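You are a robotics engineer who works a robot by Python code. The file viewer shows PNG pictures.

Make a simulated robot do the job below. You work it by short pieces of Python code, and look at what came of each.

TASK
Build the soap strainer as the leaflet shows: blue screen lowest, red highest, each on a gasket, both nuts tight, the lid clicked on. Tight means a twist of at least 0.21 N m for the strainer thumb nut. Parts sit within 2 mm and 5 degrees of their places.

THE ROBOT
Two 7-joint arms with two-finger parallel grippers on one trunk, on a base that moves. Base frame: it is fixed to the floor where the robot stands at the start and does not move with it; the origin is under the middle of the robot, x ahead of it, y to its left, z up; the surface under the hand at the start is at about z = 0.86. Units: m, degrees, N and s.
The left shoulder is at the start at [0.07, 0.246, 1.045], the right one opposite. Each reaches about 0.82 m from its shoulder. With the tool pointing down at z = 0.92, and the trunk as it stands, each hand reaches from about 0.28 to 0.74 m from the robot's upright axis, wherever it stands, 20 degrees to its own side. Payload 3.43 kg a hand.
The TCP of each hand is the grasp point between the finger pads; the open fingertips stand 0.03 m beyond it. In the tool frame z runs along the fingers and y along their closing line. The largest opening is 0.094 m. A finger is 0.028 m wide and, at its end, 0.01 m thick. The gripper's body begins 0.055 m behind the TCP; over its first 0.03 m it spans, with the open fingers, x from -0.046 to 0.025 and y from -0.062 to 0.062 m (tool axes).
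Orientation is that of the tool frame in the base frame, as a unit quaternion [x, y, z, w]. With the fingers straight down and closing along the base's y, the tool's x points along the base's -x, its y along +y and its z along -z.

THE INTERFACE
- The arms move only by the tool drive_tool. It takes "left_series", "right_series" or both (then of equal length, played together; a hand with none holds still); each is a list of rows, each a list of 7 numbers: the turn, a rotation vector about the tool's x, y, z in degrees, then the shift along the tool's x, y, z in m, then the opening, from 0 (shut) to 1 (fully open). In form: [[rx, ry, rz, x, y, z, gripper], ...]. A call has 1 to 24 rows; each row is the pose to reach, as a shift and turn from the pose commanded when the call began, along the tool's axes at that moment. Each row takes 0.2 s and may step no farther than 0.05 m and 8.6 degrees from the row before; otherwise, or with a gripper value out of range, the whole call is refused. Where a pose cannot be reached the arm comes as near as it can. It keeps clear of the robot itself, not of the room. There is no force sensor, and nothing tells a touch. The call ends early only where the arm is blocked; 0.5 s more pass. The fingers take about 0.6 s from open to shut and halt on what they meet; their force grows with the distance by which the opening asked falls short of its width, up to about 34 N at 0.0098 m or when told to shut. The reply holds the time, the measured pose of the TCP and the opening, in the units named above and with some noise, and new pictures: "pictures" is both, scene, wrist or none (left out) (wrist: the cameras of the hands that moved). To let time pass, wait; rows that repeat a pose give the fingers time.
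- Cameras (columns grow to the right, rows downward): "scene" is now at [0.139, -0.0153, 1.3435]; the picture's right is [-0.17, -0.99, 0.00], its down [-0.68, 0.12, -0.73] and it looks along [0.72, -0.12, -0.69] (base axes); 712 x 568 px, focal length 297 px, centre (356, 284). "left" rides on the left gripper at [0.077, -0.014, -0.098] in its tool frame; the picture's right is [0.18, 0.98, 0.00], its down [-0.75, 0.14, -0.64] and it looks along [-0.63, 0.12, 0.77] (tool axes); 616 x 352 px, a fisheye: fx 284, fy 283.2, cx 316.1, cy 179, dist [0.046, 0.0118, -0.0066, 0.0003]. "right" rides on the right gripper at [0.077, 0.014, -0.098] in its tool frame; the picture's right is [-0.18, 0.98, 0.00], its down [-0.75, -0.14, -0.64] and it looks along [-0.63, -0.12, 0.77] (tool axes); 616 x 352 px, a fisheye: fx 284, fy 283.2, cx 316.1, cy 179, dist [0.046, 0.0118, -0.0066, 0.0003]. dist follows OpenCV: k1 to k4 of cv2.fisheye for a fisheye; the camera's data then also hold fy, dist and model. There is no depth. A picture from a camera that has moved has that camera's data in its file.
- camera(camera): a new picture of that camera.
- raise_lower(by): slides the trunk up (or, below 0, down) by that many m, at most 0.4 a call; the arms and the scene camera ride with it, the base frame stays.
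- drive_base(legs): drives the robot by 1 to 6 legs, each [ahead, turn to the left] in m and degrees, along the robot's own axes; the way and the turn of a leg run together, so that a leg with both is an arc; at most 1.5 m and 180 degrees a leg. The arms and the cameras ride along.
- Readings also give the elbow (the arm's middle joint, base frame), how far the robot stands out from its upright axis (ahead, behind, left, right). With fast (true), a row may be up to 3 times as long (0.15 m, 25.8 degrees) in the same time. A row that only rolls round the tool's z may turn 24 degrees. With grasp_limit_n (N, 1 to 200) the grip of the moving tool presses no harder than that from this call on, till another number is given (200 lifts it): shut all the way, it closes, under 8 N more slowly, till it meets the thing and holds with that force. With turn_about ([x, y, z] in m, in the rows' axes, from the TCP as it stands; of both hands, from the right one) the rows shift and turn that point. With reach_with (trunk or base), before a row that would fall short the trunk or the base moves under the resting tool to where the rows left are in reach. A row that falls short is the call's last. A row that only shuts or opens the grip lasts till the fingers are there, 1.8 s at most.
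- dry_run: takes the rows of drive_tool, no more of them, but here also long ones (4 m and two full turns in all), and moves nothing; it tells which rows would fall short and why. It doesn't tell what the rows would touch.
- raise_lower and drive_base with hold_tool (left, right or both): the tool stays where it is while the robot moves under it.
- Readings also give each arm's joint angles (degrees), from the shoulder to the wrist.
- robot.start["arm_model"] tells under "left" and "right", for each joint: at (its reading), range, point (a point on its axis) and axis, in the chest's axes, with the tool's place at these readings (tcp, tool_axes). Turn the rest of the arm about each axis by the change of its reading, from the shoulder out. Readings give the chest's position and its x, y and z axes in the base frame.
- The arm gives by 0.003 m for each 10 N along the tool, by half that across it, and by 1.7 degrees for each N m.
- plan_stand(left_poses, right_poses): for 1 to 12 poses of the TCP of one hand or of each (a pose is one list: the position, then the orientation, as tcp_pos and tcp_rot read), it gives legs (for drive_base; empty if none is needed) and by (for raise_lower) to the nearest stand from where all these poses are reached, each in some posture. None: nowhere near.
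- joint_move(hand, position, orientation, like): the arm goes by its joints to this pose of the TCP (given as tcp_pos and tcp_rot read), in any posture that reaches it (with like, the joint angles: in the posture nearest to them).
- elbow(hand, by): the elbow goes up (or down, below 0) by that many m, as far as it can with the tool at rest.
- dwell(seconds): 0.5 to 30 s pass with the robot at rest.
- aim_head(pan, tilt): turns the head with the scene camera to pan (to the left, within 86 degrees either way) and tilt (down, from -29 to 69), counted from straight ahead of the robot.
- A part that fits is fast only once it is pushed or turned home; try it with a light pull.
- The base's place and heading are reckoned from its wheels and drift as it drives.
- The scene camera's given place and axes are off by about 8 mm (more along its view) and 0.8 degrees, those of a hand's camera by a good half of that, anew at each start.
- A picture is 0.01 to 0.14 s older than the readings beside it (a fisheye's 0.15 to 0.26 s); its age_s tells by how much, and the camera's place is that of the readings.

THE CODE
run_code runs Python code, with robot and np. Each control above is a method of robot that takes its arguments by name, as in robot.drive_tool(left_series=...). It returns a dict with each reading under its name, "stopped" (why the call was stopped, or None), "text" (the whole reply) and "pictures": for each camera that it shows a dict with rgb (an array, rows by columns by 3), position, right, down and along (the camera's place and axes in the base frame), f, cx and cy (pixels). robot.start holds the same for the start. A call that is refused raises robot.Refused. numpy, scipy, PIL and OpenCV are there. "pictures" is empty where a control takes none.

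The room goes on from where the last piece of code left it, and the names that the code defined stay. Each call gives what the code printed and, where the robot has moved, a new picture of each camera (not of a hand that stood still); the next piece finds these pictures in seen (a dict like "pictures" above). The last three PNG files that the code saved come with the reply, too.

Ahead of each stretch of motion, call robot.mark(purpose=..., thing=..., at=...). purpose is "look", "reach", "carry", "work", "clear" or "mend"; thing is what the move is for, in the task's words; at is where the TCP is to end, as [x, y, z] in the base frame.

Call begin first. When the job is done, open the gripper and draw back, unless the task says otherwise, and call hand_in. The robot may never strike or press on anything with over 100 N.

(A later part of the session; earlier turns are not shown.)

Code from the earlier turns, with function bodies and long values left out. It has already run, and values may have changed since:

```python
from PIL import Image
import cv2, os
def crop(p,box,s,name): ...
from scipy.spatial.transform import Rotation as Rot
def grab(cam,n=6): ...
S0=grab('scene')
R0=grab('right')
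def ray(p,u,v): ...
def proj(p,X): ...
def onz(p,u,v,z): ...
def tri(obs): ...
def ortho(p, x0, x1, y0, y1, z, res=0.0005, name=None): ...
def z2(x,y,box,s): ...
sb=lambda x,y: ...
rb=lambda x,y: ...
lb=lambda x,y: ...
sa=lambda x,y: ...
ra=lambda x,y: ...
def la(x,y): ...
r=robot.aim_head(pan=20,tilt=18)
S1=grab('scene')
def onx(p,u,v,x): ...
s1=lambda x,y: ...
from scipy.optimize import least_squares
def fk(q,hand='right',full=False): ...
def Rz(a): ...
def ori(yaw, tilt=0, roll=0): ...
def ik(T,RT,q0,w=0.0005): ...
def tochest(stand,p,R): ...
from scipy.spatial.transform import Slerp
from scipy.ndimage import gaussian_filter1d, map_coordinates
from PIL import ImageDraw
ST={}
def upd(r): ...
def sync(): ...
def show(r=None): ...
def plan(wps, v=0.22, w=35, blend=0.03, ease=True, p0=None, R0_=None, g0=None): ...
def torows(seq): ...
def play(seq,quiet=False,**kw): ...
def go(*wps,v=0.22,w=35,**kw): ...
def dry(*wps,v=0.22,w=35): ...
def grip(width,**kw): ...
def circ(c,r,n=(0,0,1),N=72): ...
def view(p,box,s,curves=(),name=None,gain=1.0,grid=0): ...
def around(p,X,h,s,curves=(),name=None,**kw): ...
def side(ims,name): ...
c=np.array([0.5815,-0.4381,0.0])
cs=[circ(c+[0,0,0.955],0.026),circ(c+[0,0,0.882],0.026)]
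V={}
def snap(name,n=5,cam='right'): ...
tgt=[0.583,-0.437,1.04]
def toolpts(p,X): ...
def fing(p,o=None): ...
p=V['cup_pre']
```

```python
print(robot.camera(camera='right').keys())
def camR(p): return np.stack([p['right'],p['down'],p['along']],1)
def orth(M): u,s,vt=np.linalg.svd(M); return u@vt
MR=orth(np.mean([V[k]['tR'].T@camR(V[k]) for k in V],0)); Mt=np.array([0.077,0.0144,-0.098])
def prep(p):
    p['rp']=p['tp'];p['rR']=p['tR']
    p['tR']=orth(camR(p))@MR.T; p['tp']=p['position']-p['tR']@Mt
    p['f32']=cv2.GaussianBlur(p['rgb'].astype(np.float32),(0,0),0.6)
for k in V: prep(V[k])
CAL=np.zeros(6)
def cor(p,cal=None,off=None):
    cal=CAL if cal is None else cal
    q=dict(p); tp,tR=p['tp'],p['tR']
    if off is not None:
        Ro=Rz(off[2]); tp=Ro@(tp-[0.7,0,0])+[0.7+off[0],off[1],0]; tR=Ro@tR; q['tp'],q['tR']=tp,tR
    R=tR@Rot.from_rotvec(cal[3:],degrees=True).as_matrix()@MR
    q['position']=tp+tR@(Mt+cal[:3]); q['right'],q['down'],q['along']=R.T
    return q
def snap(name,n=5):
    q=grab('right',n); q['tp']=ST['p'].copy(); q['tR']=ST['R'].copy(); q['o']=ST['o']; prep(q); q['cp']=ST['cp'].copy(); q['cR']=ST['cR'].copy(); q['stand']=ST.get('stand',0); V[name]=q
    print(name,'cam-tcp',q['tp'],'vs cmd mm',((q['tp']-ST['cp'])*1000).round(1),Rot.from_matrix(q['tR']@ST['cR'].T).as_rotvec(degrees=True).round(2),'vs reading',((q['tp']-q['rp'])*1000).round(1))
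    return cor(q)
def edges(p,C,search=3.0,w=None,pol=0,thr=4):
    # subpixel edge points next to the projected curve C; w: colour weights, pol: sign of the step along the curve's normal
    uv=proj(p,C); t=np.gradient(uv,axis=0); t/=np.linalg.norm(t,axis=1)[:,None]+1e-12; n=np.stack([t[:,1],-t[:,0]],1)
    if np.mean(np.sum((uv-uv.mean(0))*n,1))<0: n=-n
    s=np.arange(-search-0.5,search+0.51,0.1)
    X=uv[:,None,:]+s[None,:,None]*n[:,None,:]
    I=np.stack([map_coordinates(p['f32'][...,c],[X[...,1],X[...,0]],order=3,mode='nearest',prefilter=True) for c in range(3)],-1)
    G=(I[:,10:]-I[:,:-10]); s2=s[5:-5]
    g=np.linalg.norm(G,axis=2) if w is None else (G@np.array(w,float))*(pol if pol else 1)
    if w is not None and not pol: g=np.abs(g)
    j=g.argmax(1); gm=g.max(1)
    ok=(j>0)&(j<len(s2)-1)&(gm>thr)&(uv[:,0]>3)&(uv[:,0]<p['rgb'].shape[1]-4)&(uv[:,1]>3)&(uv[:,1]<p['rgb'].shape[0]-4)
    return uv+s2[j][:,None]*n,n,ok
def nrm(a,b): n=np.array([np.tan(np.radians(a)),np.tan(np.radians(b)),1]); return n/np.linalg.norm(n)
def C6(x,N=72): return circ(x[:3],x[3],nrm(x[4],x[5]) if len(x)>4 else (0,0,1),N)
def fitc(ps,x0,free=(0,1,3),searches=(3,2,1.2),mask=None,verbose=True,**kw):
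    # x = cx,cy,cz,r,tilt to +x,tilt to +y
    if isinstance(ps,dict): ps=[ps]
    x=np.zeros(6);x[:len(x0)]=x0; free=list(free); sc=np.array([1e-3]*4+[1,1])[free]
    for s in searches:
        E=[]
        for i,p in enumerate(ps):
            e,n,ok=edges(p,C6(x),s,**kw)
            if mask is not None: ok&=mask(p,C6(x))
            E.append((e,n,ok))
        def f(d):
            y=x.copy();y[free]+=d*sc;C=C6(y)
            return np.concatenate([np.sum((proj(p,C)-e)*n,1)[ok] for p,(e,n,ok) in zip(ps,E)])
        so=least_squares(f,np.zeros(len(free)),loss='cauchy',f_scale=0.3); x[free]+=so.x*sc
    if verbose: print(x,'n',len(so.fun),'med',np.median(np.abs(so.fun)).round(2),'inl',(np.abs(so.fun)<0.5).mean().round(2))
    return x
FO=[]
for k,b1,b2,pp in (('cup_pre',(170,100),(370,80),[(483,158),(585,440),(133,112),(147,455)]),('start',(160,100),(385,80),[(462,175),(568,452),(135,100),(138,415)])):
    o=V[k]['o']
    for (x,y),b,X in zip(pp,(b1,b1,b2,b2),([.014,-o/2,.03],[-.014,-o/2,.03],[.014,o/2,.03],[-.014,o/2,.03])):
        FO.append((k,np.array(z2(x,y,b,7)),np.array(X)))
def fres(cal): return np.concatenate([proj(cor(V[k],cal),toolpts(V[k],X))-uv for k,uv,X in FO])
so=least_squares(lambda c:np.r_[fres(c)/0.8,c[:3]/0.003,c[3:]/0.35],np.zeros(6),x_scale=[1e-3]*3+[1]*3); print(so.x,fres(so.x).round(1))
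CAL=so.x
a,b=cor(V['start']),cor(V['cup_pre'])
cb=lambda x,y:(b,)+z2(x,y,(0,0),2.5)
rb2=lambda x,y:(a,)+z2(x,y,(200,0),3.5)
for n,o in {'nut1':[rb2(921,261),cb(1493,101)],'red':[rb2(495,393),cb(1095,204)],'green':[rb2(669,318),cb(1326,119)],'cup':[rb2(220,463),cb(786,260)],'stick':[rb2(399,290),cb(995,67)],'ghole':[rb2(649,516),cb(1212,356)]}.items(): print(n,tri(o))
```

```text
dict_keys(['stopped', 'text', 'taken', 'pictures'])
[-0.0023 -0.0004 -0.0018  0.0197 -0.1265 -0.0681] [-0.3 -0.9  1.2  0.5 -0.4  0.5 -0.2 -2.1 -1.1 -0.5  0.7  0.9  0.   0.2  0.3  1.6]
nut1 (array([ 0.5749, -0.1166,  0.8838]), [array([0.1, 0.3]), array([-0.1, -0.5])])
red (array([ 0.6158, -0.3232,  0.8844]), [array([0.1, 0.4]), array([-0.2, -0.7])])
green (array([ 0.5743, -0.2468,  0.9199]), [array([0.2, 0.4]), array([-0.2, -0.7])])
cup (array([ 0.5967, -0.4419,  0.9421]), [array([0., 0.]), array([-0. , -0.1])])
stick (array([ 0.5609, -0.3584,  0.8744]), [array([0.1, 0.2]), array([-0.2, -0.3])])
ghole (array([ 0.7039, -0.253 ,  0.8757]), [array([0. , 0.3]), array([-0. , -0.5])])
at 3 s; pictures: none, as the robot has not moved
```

```python
xt=fitc([a,b],[0.590,-0.4395,0.949,0.025],free=(0,1,2,3),searches=(4,3,2,1.2),thr=2)
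xb=fitc([a,b],[xt[0],xt[1],0.878,0.025],free=(2,),searches=(4,3,2,1.2),thr=2,mask=lambda p,C:C[:,0]<xt[0]-0.005)
xr=fitc([a,b],[0.6158,-0.3232,0.873,0.025],free=(0,1,2,3),searches=(4,3,2,1.2),w=[-1,0.5,0.5],pol=1)
xg=fitc([a,b],[0.5743,-0.2468,0.92,0.019],free=(0,1,2,3),searches=(3,2,1.2),w=[.3,.6,.3],pol=1)
cs=[C6(xt),C6(xb),C6(xr),C6(xg)]
side([around(b,xt[:3]-[0,0,0.02],55,7,cs,gain=1.5),around(a,xt[:3]-[0,0,0.02],35,11,cs,gain=1.5)],'a.png')
view(b,(390,0,616,130),6,cs,'b.png',gain=1.5);
```

```text
[ 0.5952 -0.4416  0.9491  0.0263  0.      0.    ] n 131 med 0.2 inl 0.81
[ 0.5952 -0.4416  0.8779  0.025   0.      0.    ] n 34 med 0.41 inl 0.59
[ 0.6157 -0.3234  0.8743  0.0255  0.      0.    ] n 146 med 0.2 inl 0.83
[ 0.576  -0.2456  0.9197  0.021   0.      0.    ] n 140 med 0.21 inl 0.74
at 3 s; pictures: a.png, b.png
```

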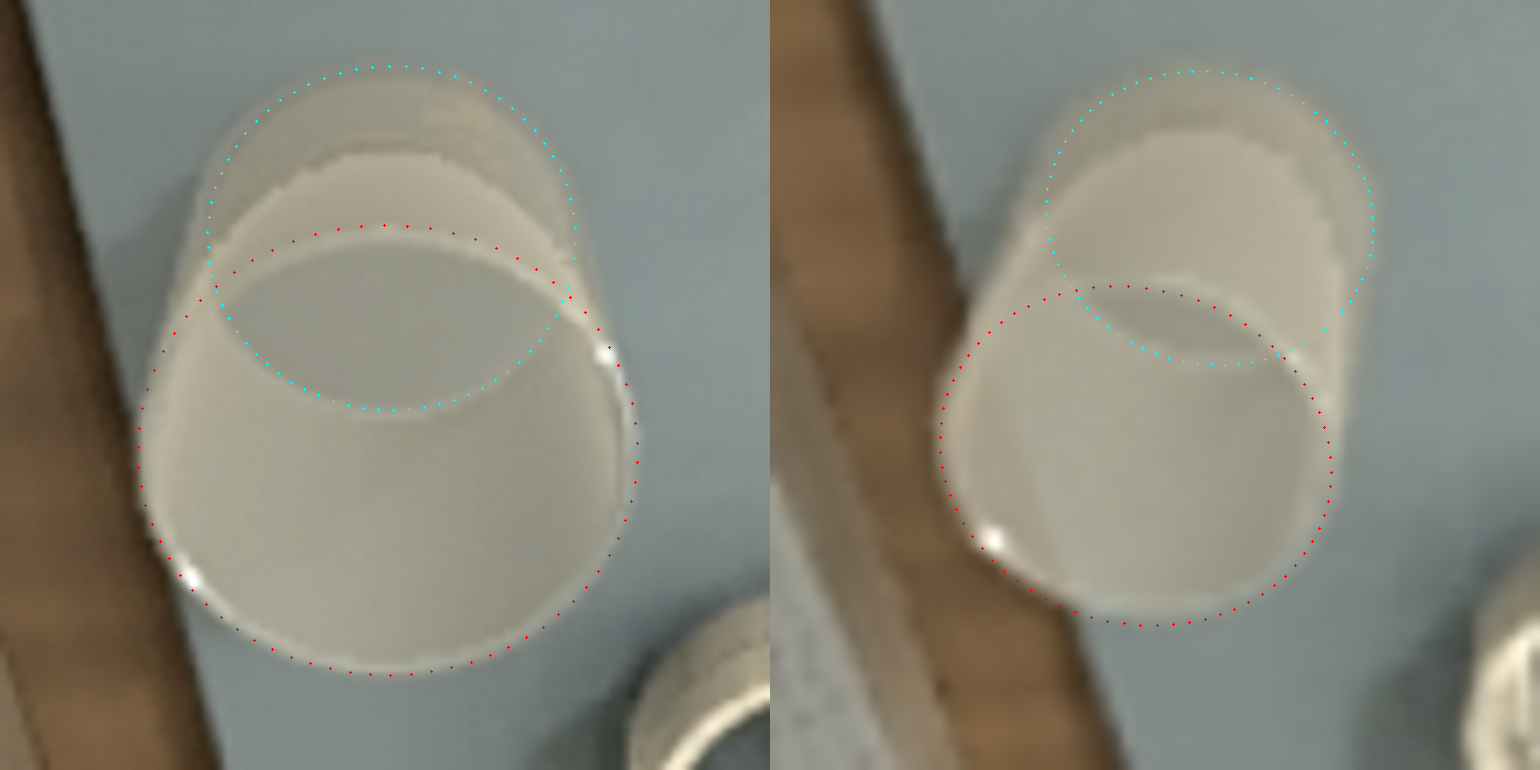

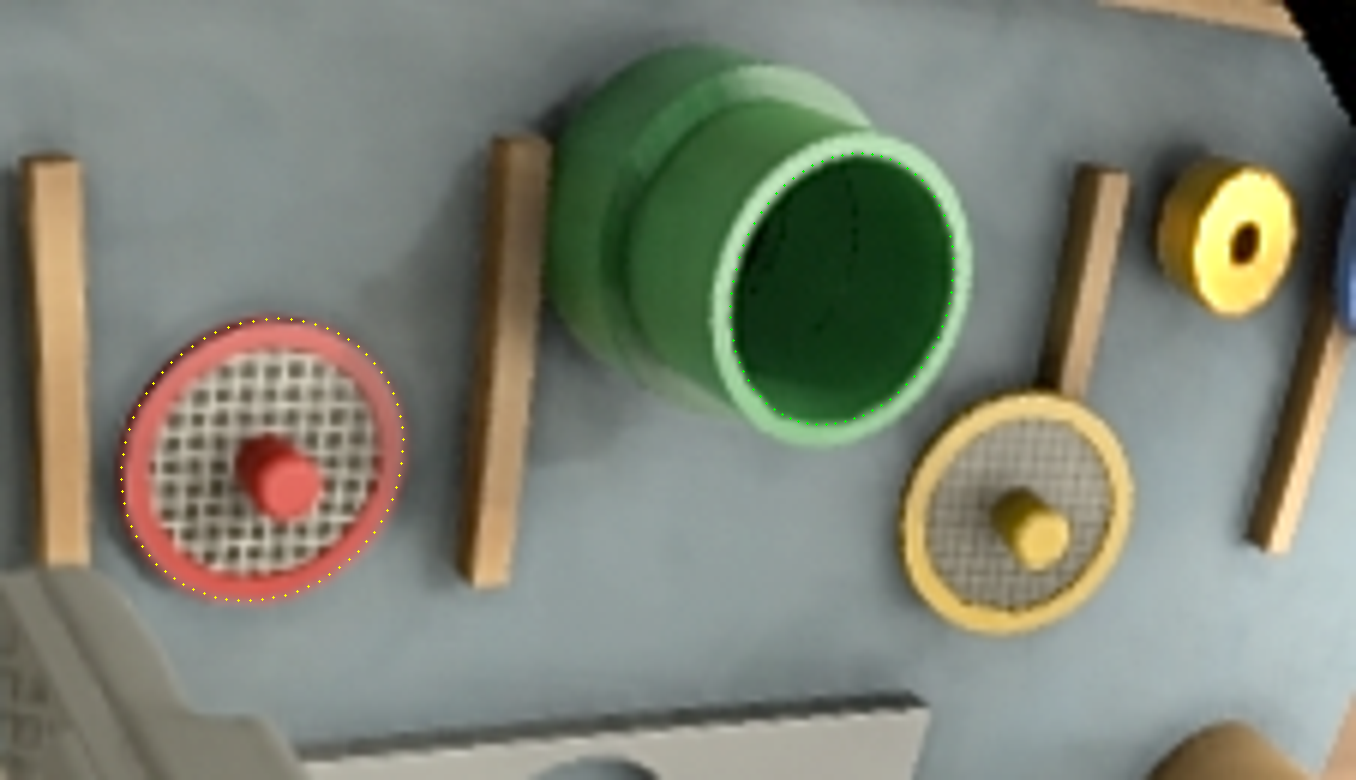

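```python
ST['cp']=ST['cp']+[-0.00155,-0.0001,0.001]
go(([0.597,-0.442,1.0],None,0.074),([0.598,-0.442,0.957],None,0.074),v=0.12)
p=snap('cup_at')
xt=fitc([cor(V['cup_pre']),p],[0.598,-0.442,0.943,0.027],free=(0,1,2,3),searches=(6,4,2,1.2),thr=2)
view(p,(160,0,480,230),4.5,[C6(xt),circ([xt[0],xt[1],0.871],0.027)]+fing(p),'a.png',gain=1.4);
```

```text
t 5.0 stopped None tcp [ 0.6004 -0.4428  0.9559] err mm [ 2.4 -0.8 -1.1] deg [0.   0.11 0.11] open 0.074 q [133.4, 15.0, -13.8, 58.5, 25.3, -87.1, 5.0] elbow [0.2922, -0.327, 1.2142] chest z 1.044
cup_at cam-tcp [ 0.6001 -0.4412  0.9558] vs cmd mm [ 2.1  0.8 -1.2] [-0.    0.16  0.02] vs reading [-0.3  1.6 -0.1]
[ 0.5975 -0.4412  0.946   0.0259  0.      0.    ] n 126 med 0.2 inl 0.83
at 5 s; pictures: scene, right, a.png
```

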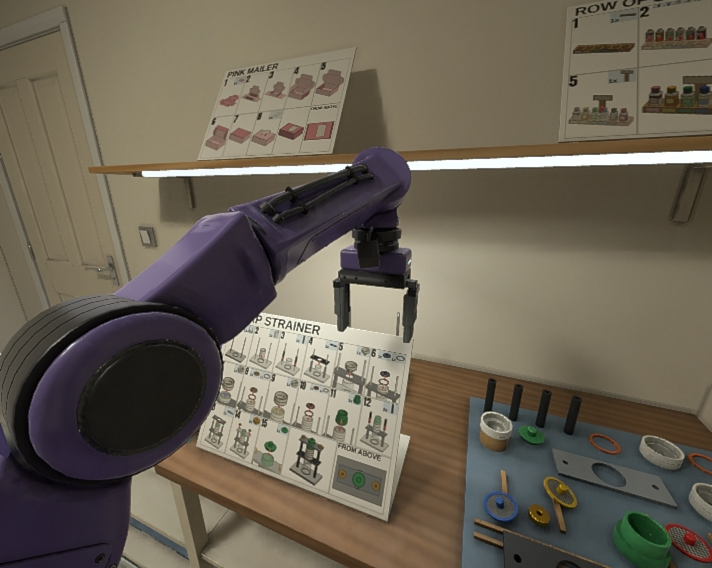

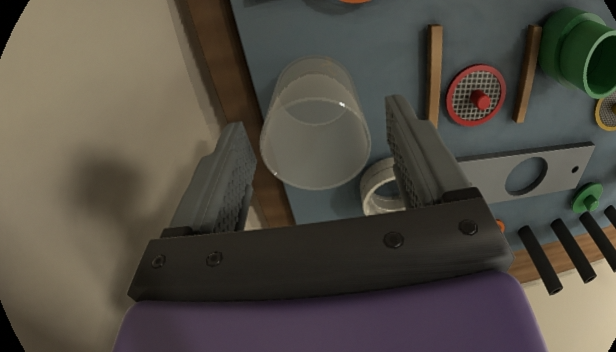

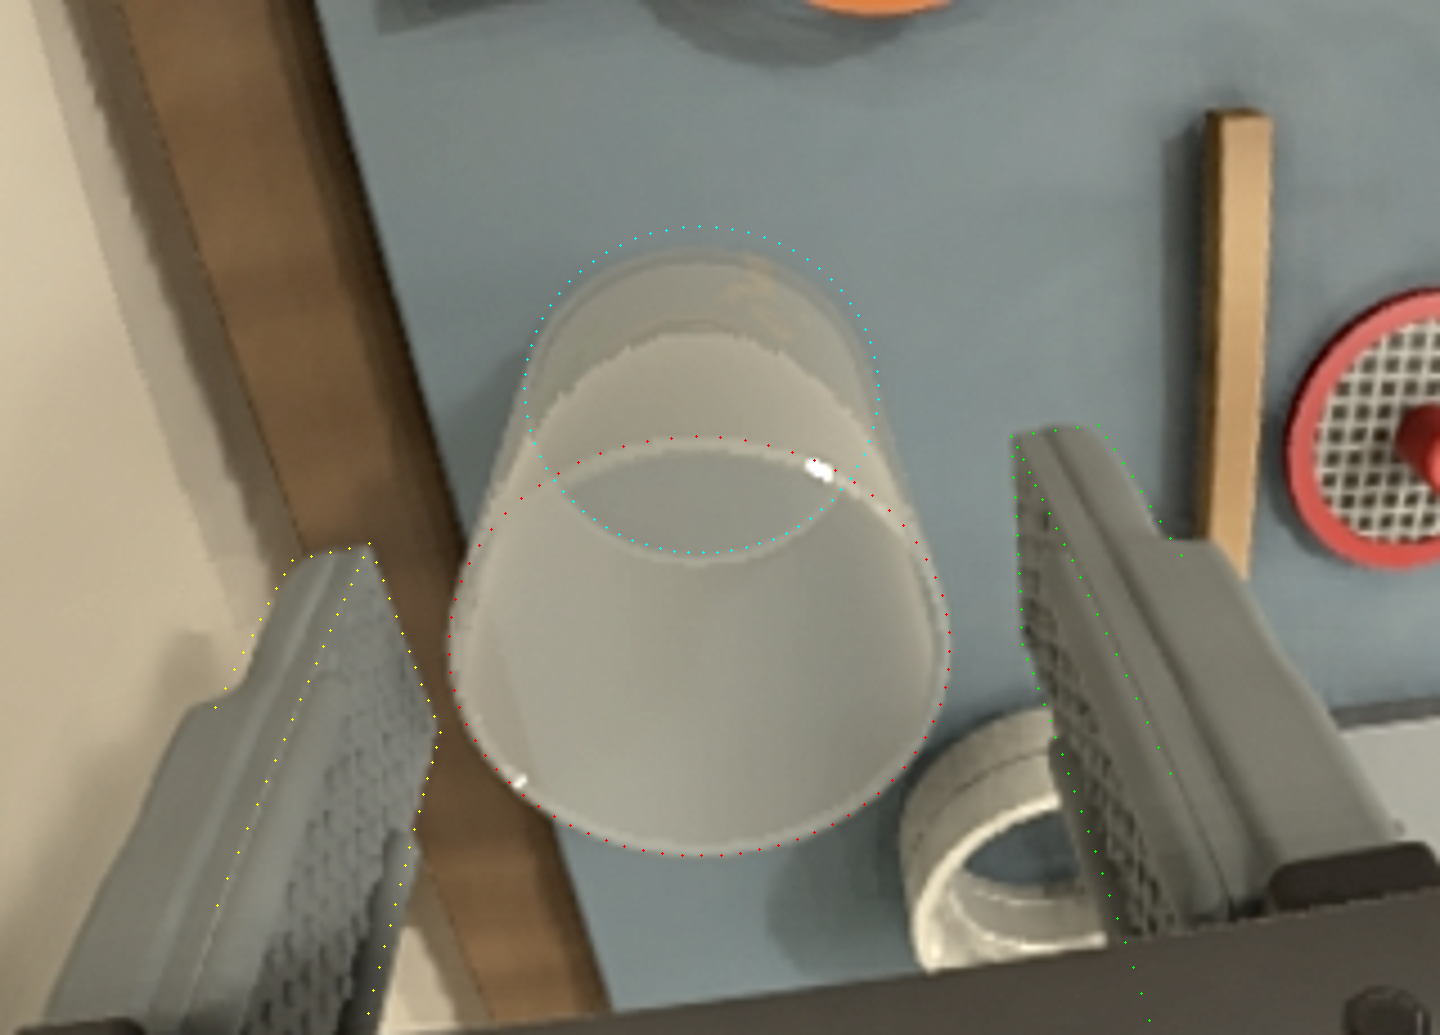

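```python
grip(0.0,grasp_limit_n=15)
p=snap('cup_grip')
robot.mark(purpose='carry',thing='cup',at=[0.845,0.246,0.965])
dry(([0.598,-0.442,1.04],),([0.66,-0.28,1.10],ori(25)))
go(([0.598,-0.442,1.04],None,None,0.15),([0.66,-0.28,1.10],ori(25)))
p=snap('cup_up'); crop(p,(0,0,616,352),2.5,'a.png')
```

```text
t 6.5 stopped None tcp [ 0.6008 -0.4424  0.9559] err mm [ 2.8 -0.4 -1.1] deg [0.   0.11 0.11] open 0.0539 q [133.4, 15.0, -13.7, 58.4, 25.4, -87.2, 5.2] elbow [0.2922, -0.327, 1.2142] chest z 1.044
cup_grip cam-tcp [ 0.6006 -0.4408  0.9559] vs cmd mm [ 2.6  1.2 -1.1] [0.01 0.16 0.  ] vs reading [-0.2  1.6 -0. ]
rows 8
right hand would fall short: row 7, 8 (row 7: the arm is stretched; short by 0.028 m and 4.0 degrees; the last pose is in reach with the trunk moved by 0.05 m; with reach_with the robot looks for a place from which the rows are in reach)
t 8.8 stopped None tcp [ 0.6478 -0.3076  1.0885] err mm [-12.2 -27.6 -11.5] deg [-0.11 -0.02 -4.02] open 0.0539 q [115.0, 5.6, 1.8, 5.6, 49.9, -140.6, 27.6] elbow [0.3442, -0.2731, 1.141] chest z 1.046
cup_up cam-tcp [ 0.6482 -0.3066  1.0885] vs cmd mm [-11.8 -26.6 -11.5] [-0.25  0.08 -4.07] vs reading [0.4 1.  0. ]
at 9 s; pictures: scene, right, a.png
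```

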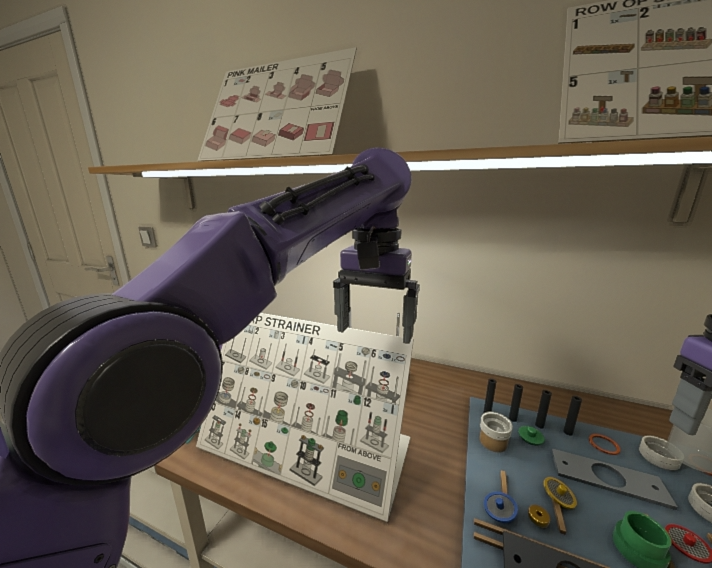

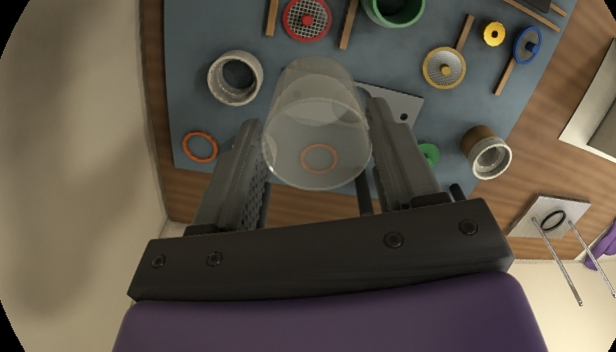

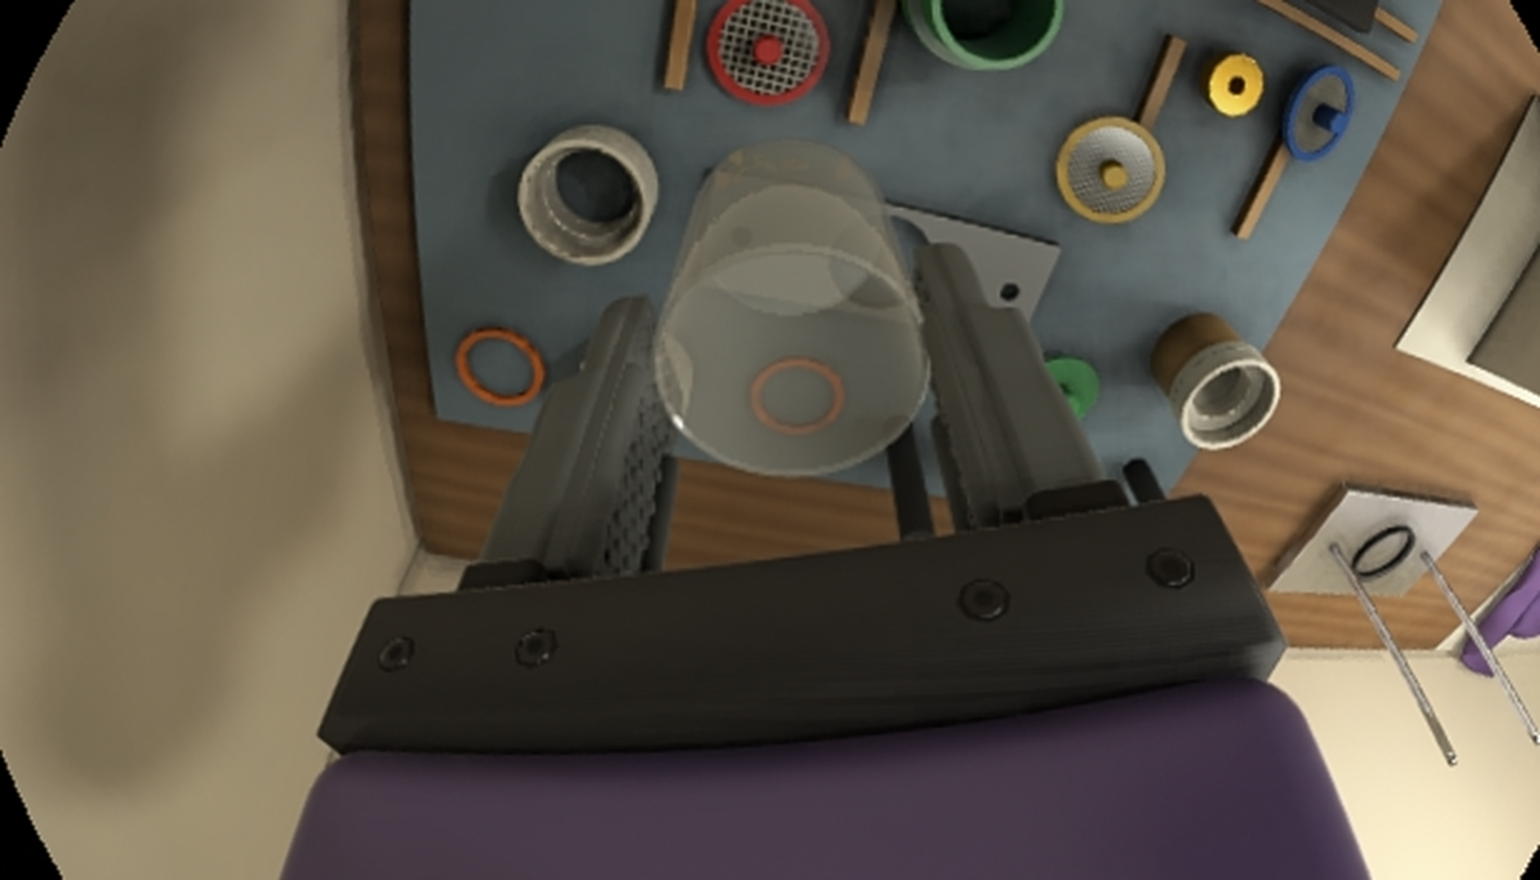

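```python
sync(); ST['cp']=V['cup_up']['tp'].copy(); ST['cR']=V['cup_up']['tR'].copy()
def play(seq,quiet=False,check=True,**kw):
    if check and len(seq)>1:
        s=seq if len(seq)<=24 else [seq[i] for i in np.linspace(0,len(seq)-1,24).round().astype(int)]
        t=robot.dry_run(right_series=torows(s))['text']
        if 'every row is in reach' not in t: print(t); raise RuntimeError('not run: '+t)
    for i in range(0,len(seq),24):
        s=seq[i:i+24]
        r=robot.drive_tool(right_series=torows(s),**kw); upd(r)
        ST['cp'],ST['cR'],ST['g']=s[-1][0].copy(),s[-1][1].copy(),s[-1][2]
        if r['stopped'] or 'short' in r['text']:
            print('STOPPED',r['text']); ST['want']=(ST['cp'],ST['cR']); sync(); raise RuntimeError('stopped')
    if not quiet: show()
    return r
print(ST['r']['text'])
robot.mark(purpose='look',thing='bench and base plate',at=ST['p'].tolist())
r=robot.aim_head(pan=-35,tilt=55); upd(r)
S2=grab('scene'); crop(S2,(0,0,712,568),2,'a.png')
ortho(S2,-0.2,0.6,-0.6,0.5,0.12,0.001,'b.png');
```

```text
t: 8.8
left_tcp_pos: [0.5545, 0.1598, 1.2]
left_tcp_rot: [0.001, 1.0, 0.0, 0.0]
left_opening: 0.0941
left_joint angles: [148.7, -2.2, 15.7, 44.6, 41.7, -131.8, 61.1]
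left_elbow: [0.2452, 0.2249, 1.2757]
right_tcp_pos: [0.6478, -0.3076, 1.0885]
right_tcp_rot: [-0.182, 0.983, -0.001, 0.0]
right_opening: 0.0539
right_joint angles: [115.0, 5.6, 1.8, 5.6, 49.9, -140.6, 27.6]
right_elbow: [0.3442, -0.2731, 1.141]
right hand out of reach, approached as far as the arm can: row 8 (row 8: the arm is stretched; short by 0.023 m and 3.0 degrees)
right joints allow a turn about the tool's z of: [150.0, -200.0]
trunk travel left (down, up): [-0.625, 0.215]
robot x, y, heading: [0.0033, -0.0033, -0.1]
stands out: [0.709, 0.272, 0.309, 0.366]
chest position: [0.0002, 0.0001, 1.046]
chest axes: [[1.0, -0.0002, -0.0003], [0.0002, 1.0, -0.0002], [0.0003, 0.0002, 1.0]]
head pan, tilt: [19.9, 18.0]
at 10 s; pictures: scene, a.png, b.png
```

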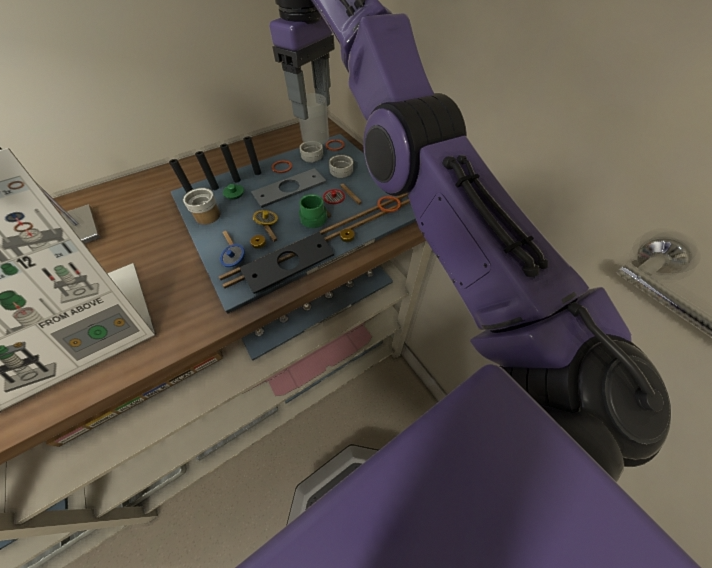

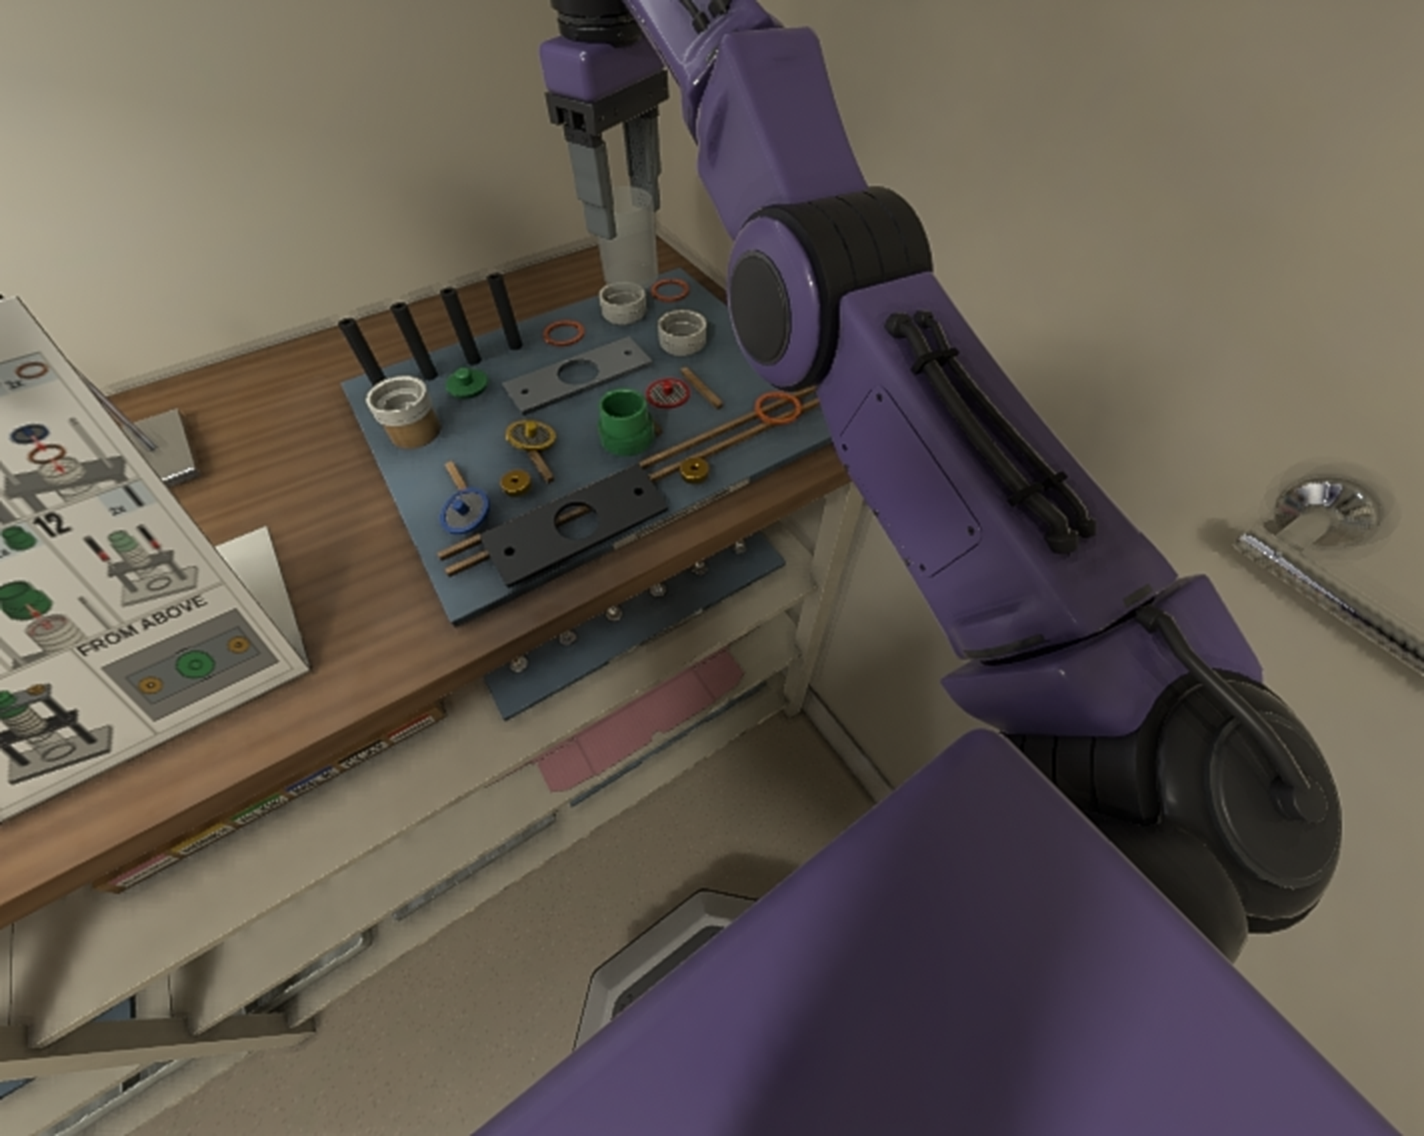

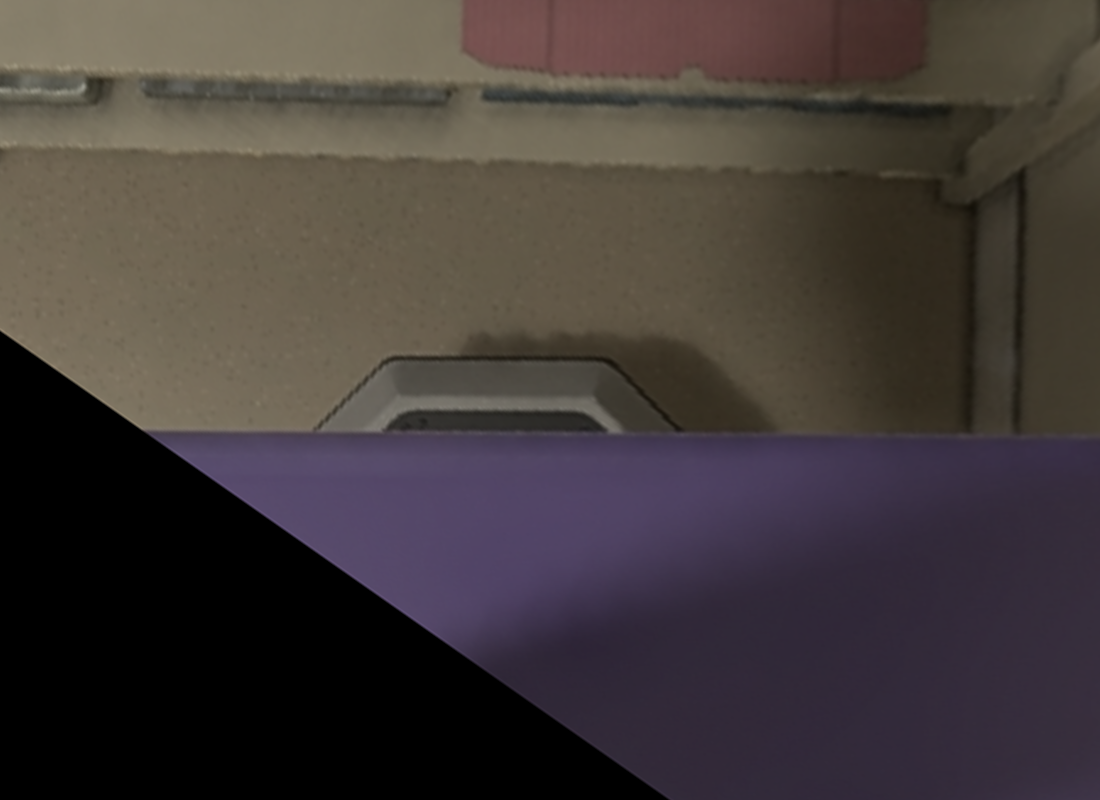

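```python
def play(seq,quiet=False,check=True,**kw):
    if check and len(seq)>1:
        s=seq if len(seq)<=24 else [seq[i] for i in np.linspace(0,len(seq)-1,24).round().astype(int)]
        t=robot.dry_run(right_series=torows(s))['text']
        if 'every row is in reach' not in t: print(t); raise RuntimeError('not run: '+t)
    for i in range(0,len(seq),24):
        s=seq[i:i+24]
        r=robot.drive_tool(right_series=torows(s),**kw); upd(r)
        ST['cp'],ST['cR'],ST['g']=s[-1][0].copy(),s[-1][1].copy(),s[-1][2]
        if r['stopped'] or 'short by' in r['text'] or 'out of reach' in r['text']:
            print('STOPPED',r['text']); ST['want']=(ST['cp'],ST['cR']); sync(); raise RuntimeError('stopped')
    if not quiet: show()
    return r
robot.mark(purpose='carry',thing='cup',at=[0.845,0.246,0.965])
r=robot.raise_lower(by=0.16,hold_tool='right'); upd(r); show()
p=snap('cup_up2')
r=robot.drive_base(legs=[[0,25.1],[0.181,20]],hold_tool='right'); upd(r); print(r['text'])
ST['stand']=1
p=snap('A0')
```

```text
t 11.4 stopped None tcp [ 0.6492 -0.3085  1.088 ] err mm [ 1.  -1.9 -0.5] deg [ 0.13 -0.11  0.05] open 0.0539 q [112.5, 5.7, 3.2, 2.0, 50.3, -142.7, 29.1] elbow [0.3457, -0.2739, 1.1358] chest z 1.0527
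cup_up2 cam-tcp [ 0.6489 -0.3081  1.0888] vs cmd mm [ 0.7 -1.5  0.2] [ 0.1  -0.09 -0.05] vs reading [-0.3  0.4  0.8]
t: 12.6
left_tcp_pos: [0.5521, 0.1625, 1.2056]
left_tcp_rot: [-0.002, 1.0, 0.0, 0.0]
left_opening: 0.0941
left_joint angles: [148.7, -2.2, 15.7, 44.8, 41.6, -131.6, 61.0]
left_elbow: [0.2478, 0.2261, 1.2839]
right_tcp_pos: [0.6496, -0.3083, 1.0881]
right_tcp_rot: [-0.179, 0.984, -0.002, -0.001]
right_opening: 0.0539
right_joint angles: [112.0, 5.9, 3.5, 1.1, 50.7, -143.8, 30.1]
right_elbow: [0.3532, -0.2739, 1.135]
trunk travel left (down, up): [-0.633, 0.207]
robot x, y, heading: [0.0033, -0.0033, 0.1]
stands out: [0.709, 0.272, 0.309, 0.369]
chest position: [0.001, 0.0003, 1.0525]
chest axes: [[1.0, 0.0037, -0.0002], [-0.0037, 1.0, 0.0], [0.0002, 0.0, 1.0]]
head pan, tilt: [-35.0, 55.1]
cut short: leg 1
A0 cam-tcp [ 0.6498 -0.3074  1.0891] vs cmd mm [ 1.6 -0.8  0.5] [ 0.08 -0.09 -0.32] vs reading [0.2 0.9 1. ]
at 13 s; pictures: scene, left
```

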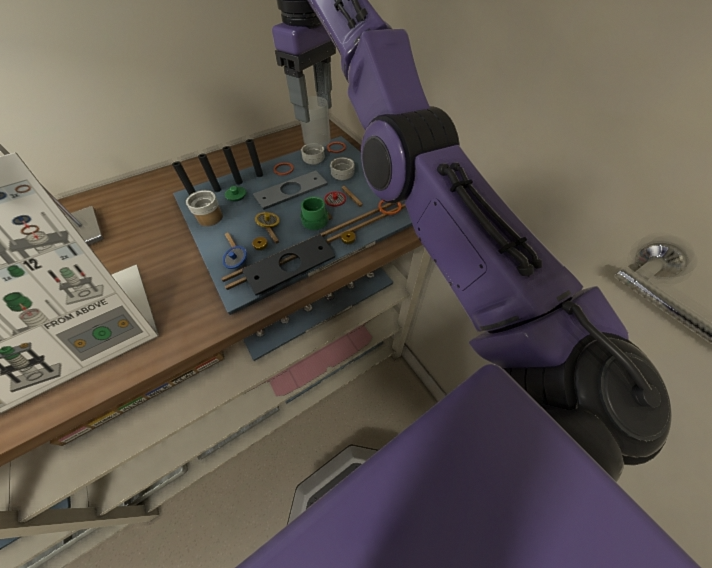

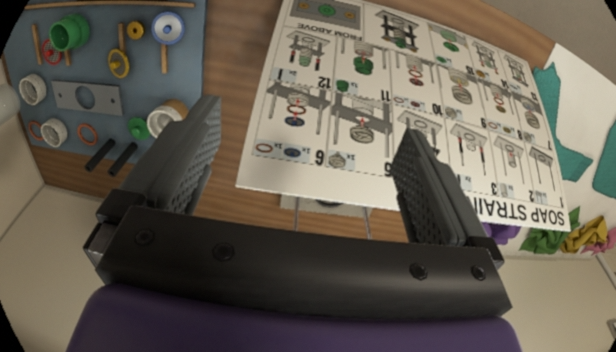

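```python
sync()
robot.mark(purpose='mend',thing='cup',at=[0.60,-0.30,1.07])
go(([0.60,-0.30,1.07],ori(25)),v=0.15)
p=snap('cup_up3')
robot.mark(purpose='carry',thing='cup',at=[0.845,0.246,0.965])
r=robot.raise_lower(by=0.152,hold_tool='right'); upd(r); show()
assert 'short' not in r['text'], r['text']
p=snap('cup_up4')
r=robot.drive_base(legs=[[0,24.9],[0.181,20]],hold_tool='right'); upd(r); print(r['text'])
ST['stand']=2
p=snap('A0')
```

```text
right hand would fall short: row 1, 2, 3, 4 (row 1: joint 4 at its end (1 is at the shoulder); short by 0.006 m and 0.0 degrees; another posture of the arm reaches the last pose; with reach_with the robot looks for a place from which the rows are in reach)
Traceback (most recent call last):
  File "code17", line 4, in <module>
    go(([0.60,-0.30,1.07],ori(25)),v=0.15)
    ~~^^^^^^^^^^^^^^^^^^^^^^^^^^^^^^^^^^^^
  File "code8", line 50, in go
    def go(*wps,v=0.22,w=35,**kw): return play(plan(list(wps),v=v,w=w),**kw)
                                          ~~~~^^^^^^^^^^^^^^^^^^^^^^^^^^^^^^
  File "code16", line 6, in play
    if 'every row is in reach' not in t: print(t); raise RuntimeError('not run: '+t)
                                                   ^^^^^^^^^^^^^^^^^^^^^^^^^^^^^^^^^
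RuntimeError: not run: right hand would fall short: row 1, 2, 3, 4 (row 1: joint 4 at its end (1 is at the shoulder); short by 0.006 m and 0.0 degrees; another posture of the arm reaches the last pose; with reach_with the robot looks for a place from which the rows are in reach)
at 13 s; pictures: scene
```

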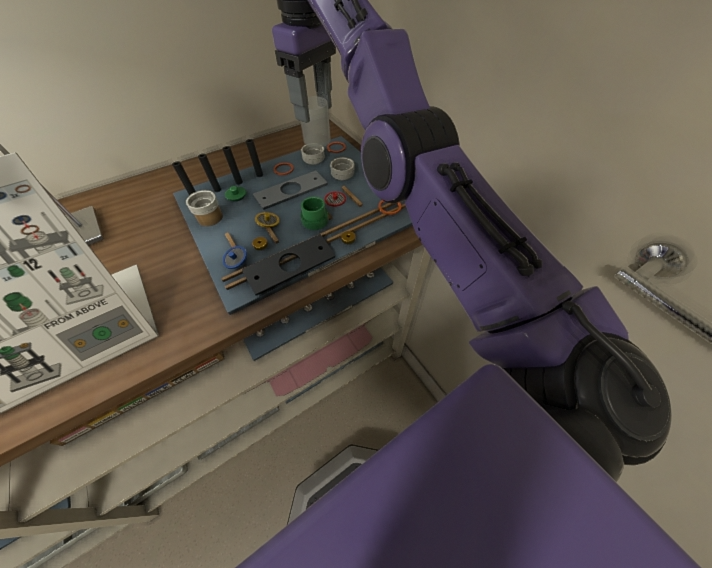

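```python
def curstand():
    r=ST['r']; ax=np.array(r['chest axes']); c=r['chest position']
    return (c[0],c[1],np.degrees(np.arctan2(ax[0][1],ax[0][0])) if False else r['robot x, y, heading'][2],c[2])
T,RT=tochest(curstand(),[0.60,-0.30,1.07],ori(25))
q,e=ik(T,RT,np.array([135,6,3,45,45,-115,30.])); print(q,e)
q0=np.array(ST['r']['right_joint angles'])
for s in np.linspace(0,1,6):
    T,RT=fk(q0+(q-q0)*s); print(T+[0,0,1.0525],RT[:,2])
```

```text
[ 143.8309    6.218    -0.5408   59.9836   26.4214 -100.7692    2.6444] 2.6442957849465354e-06
[ 0.6482 -0.3109  1.0894] [-0.0005 -0.005  -1.    ]
[ 0.6474 -0.3047  1.0907] [-0.0158  0.0137 -0.9998]
[ 0.6422 -0.3009  1.0895] [-0.0221  0.0225 -0.9995]
[ 0.6324 -0.2993  1.0857] [-0.0207  0.0223 -0.9995]
[ 0.6178 -0.2996  1.0791] [-0.013   0.0142 -0.9998]
[ 0.5985 -0.3013  1.07  ] [-0.  0. -1.]
at 13 s; pictures: none, as the robot has not moved
```

```python
r=robot.joint_move(hand='right',position=[0.60,-0.30,1.07],orientation=Rot.from_matrix(ori(25)).as_quat().tolist(),like=q.tolist()); upd(r)
ST['cp']=np.array([0.60,-0.30,1.07]); ST['cR']=ori(25); show()
assert r['right_joint angles'][3]>30
p=snap('cup_up3')
robot.mark(purpose='carry',thing='cup',at=[0.845,0.246,0.965])
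r=robot.raise_lower(by=0.152,hold_tool='right'); upd(r); show()
assert 'short' not in r['text'], r['text']
p=snap('cup_up4')
r=robot.drive_base(legs=[[0,24.9],[0.181,20]],hold_tool='right'); upd(r); print(r['text'])
ST['stand']=2
p=snap('A0')
```

```text
t 14.7 stopped None tcp [ 0.6003 -0.3004  1.0681] err mm [ 0.3 -0.4 -1.9] deg [ 0.11  0.02 -0.18] open 0.0539 q [143.7, 6.4, -0.5, 60.0, 26.3, -100.7, 2.7] elbow [0.2651, -0.2805, 1.2663] chest z 1.0533
cup_up3 cam-tcp [ 0.5994 -0.2993  1.0684] vs cmd mm [-0.6  0.7 -1.6] [ 0.12  0.02 -0.15] vs reading [-0.9  1.1  0.3]
t 17.5 stopped None tcp [ 0.6004 -0.2999  1.0676] err mm [ 0.4  0.1 -2.4] deg [ 0.09  0.14 -0.18] open 0.0539 q [136.2, 6.4, -1.7, 73.8, 16.6, -73.3, -8.2] elbow [0.2923, -0.2792, 1.3903] chest z 1.2027
cup_up4 cam-tcp [ 0.5996 -0.2989  1.0679] vs cmd mm [-0.4  1.1 -2.1] [ 0.08  0.04 -0.15] vs reading [-0.8  1.   0.3]
t: 26.0
left_tcp_pos: [0.444, 0.5941, 1.3583]
left_tcp_rot: [-0.365, 0.931, -0.001, -0.001]
left_opening: 0.0941
left_joint angles: [148.6, -2.2, 15.7, 44.6, 41.8, -131.8, 61.0]
left_elbow: [0.1729, 0.4302, 1.4356]
right_tcp_pos: [0.5879, -0.3206, 1.0704]
right_tcp_rot: [-0.202, 0.979, 0.001, 0.0]
right_opening: 0.0539
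right_joint angles: [170.1, 16.4, -97.6, 120.1, 31.0, -54.0, -75.0]
right_elbow: [0.4746, -0.0848, 1.4695]
trunk travel left (down, up): [-0.785, 0.055]
robot x, y, heading: [0.1494, 0.0985, 43.2]
stands out: [0.613, 0.272, 0.309, 0.66]
chest position: [0.148, 0.0982, 1.2046]
chest axes: [[0.7307, 0.6827, 0.0003], [-0.6827, 0.7307, 0.0001], [-0.0001, -0.0003, 1.0]]
head pan, tilt: [-35.0, 55.1]
A0 cam-tcp [ 0.5865 -0.3189  1.0688] vs cmd mm [-13.5 -18.9  -1.2] [ 0.2  -0.01 -1.88] vs reading [-1.4  1.7 -1.6]
at 26 s; pictures: scene, right, left
```

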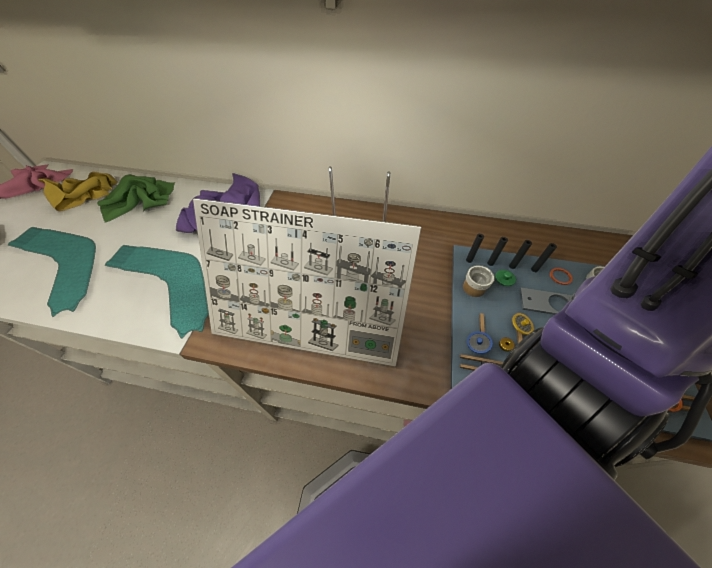

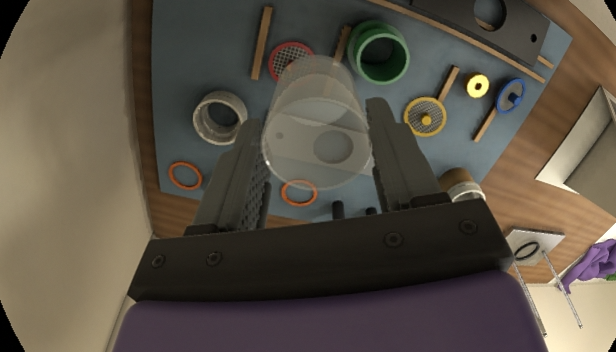

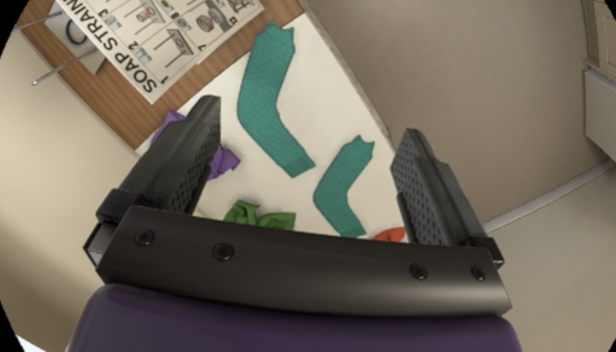

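```python
ST['cp']=(V['A0']['tp']+ST['p'])/2; ST['cR']=V['A0']['tR'].copy()
def hitbox(o,D,lo_,hi_):
    with np.errstate(divide='ignore',invalid='ignore'):
        t1=(np.array(lo_)-o)/D;t2=(np.array(hi_)-o)/D
    a=np.minimum(t1,t2).max(1);b=np.maximum(t1,t2).min(1)
    return (a<b)&(a<1)&(b>0)
def vis(p,C):
    o=p['tR'].T@(p['position']-p['tp']); D=(C-p['position'])@p['tR']; h=p['o']/2
    m=hitbox(o,D,[-.016,h-.001,0.003],[.016,h+.012,.032])|hitbox(o,D,[-.016,-h-.012,0.003],[.016,-h+.001,.032])
    m|=hitbox(o,D,[-.017,h-.002,-.06],[.017,h+.017,.007])|hitbox(o,D,[-.017,-h-.017,-.06],[.017,-h+.002,.007])
    m|=hitbox(o,D,[-.03,-.056,-.13],[.026,.056,-.054])
    return ~m
WR=[-1,.5,.5];WW=[.33,.34,.33];WY=[-.5,-.4,.9];WB=[.7,.2,-.9]
F={'red':dict(x=[0.6157,-0.3234,0.874,0.0255,0,0],w=WR,pol=1),
'hop':dict(x=[0.576,-0.2456,0.9197,0.021,0,0],w=WW,pol=1),
'g2':dict(x=[0.797,-0.446,0.873,0.026,0,0],w=[-1,.3,.7],pol=1),
'g1':dict(x=[0.792,-0.277,0.873,0.026,0,0],w=[-1,.3,.7],pol=1),
'ring1':dict(x=[0.688,-0.391,0.897,0.030,0,0],w=WW,pol=-1),
'yel':dict(x=[0.630,-0.153,0.880,0.0255,0,-17],w=WY,pol=1),
'blue':dict(x=[0.568,-0.061,0.880,0.0255,0,20],w=WB,pol=1),
'nut1':dict(x=[0.5749,-0.1166,0.8838,0.003,0,0],w=WW,pol=1),
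'gh':dict(x=[0.706,-0.254,0.876,0.0255,0,0],w=[.6,.2,-.5],pol=-1),
'fun':dict(x=[0.714,-0.061,0.922,0.030,0,0],w=WW,pol=-1),
}
OFF={0:np.zeros(3),1:np.zeros(3),2:np.zeros(3)}
def G(k): return cor(V[k],CAL,OFF[V[k].get('stand',0)])
def ov(k,name,s=2.5,box=(0,0,616,352),extra=(),gain=1.3):
    p=G(k); return view(p,box,s,[C6(np.array(f['x']),40)[vis(p,C6(np.array(f['x']),40))] for f in F.values() if vis(p,C6(np.array(f['x']),40)).sum()>1]+list(extra),name,gain=gain)
ov('cup_up','a.png',3,(150,0,616,260));ov('A0','b.png',3,(150,0,616,260));ov('start','c.png',4,(220,0,540,230));
```

```text
at 26 s; pictures: a.png, b.png, c.png
```

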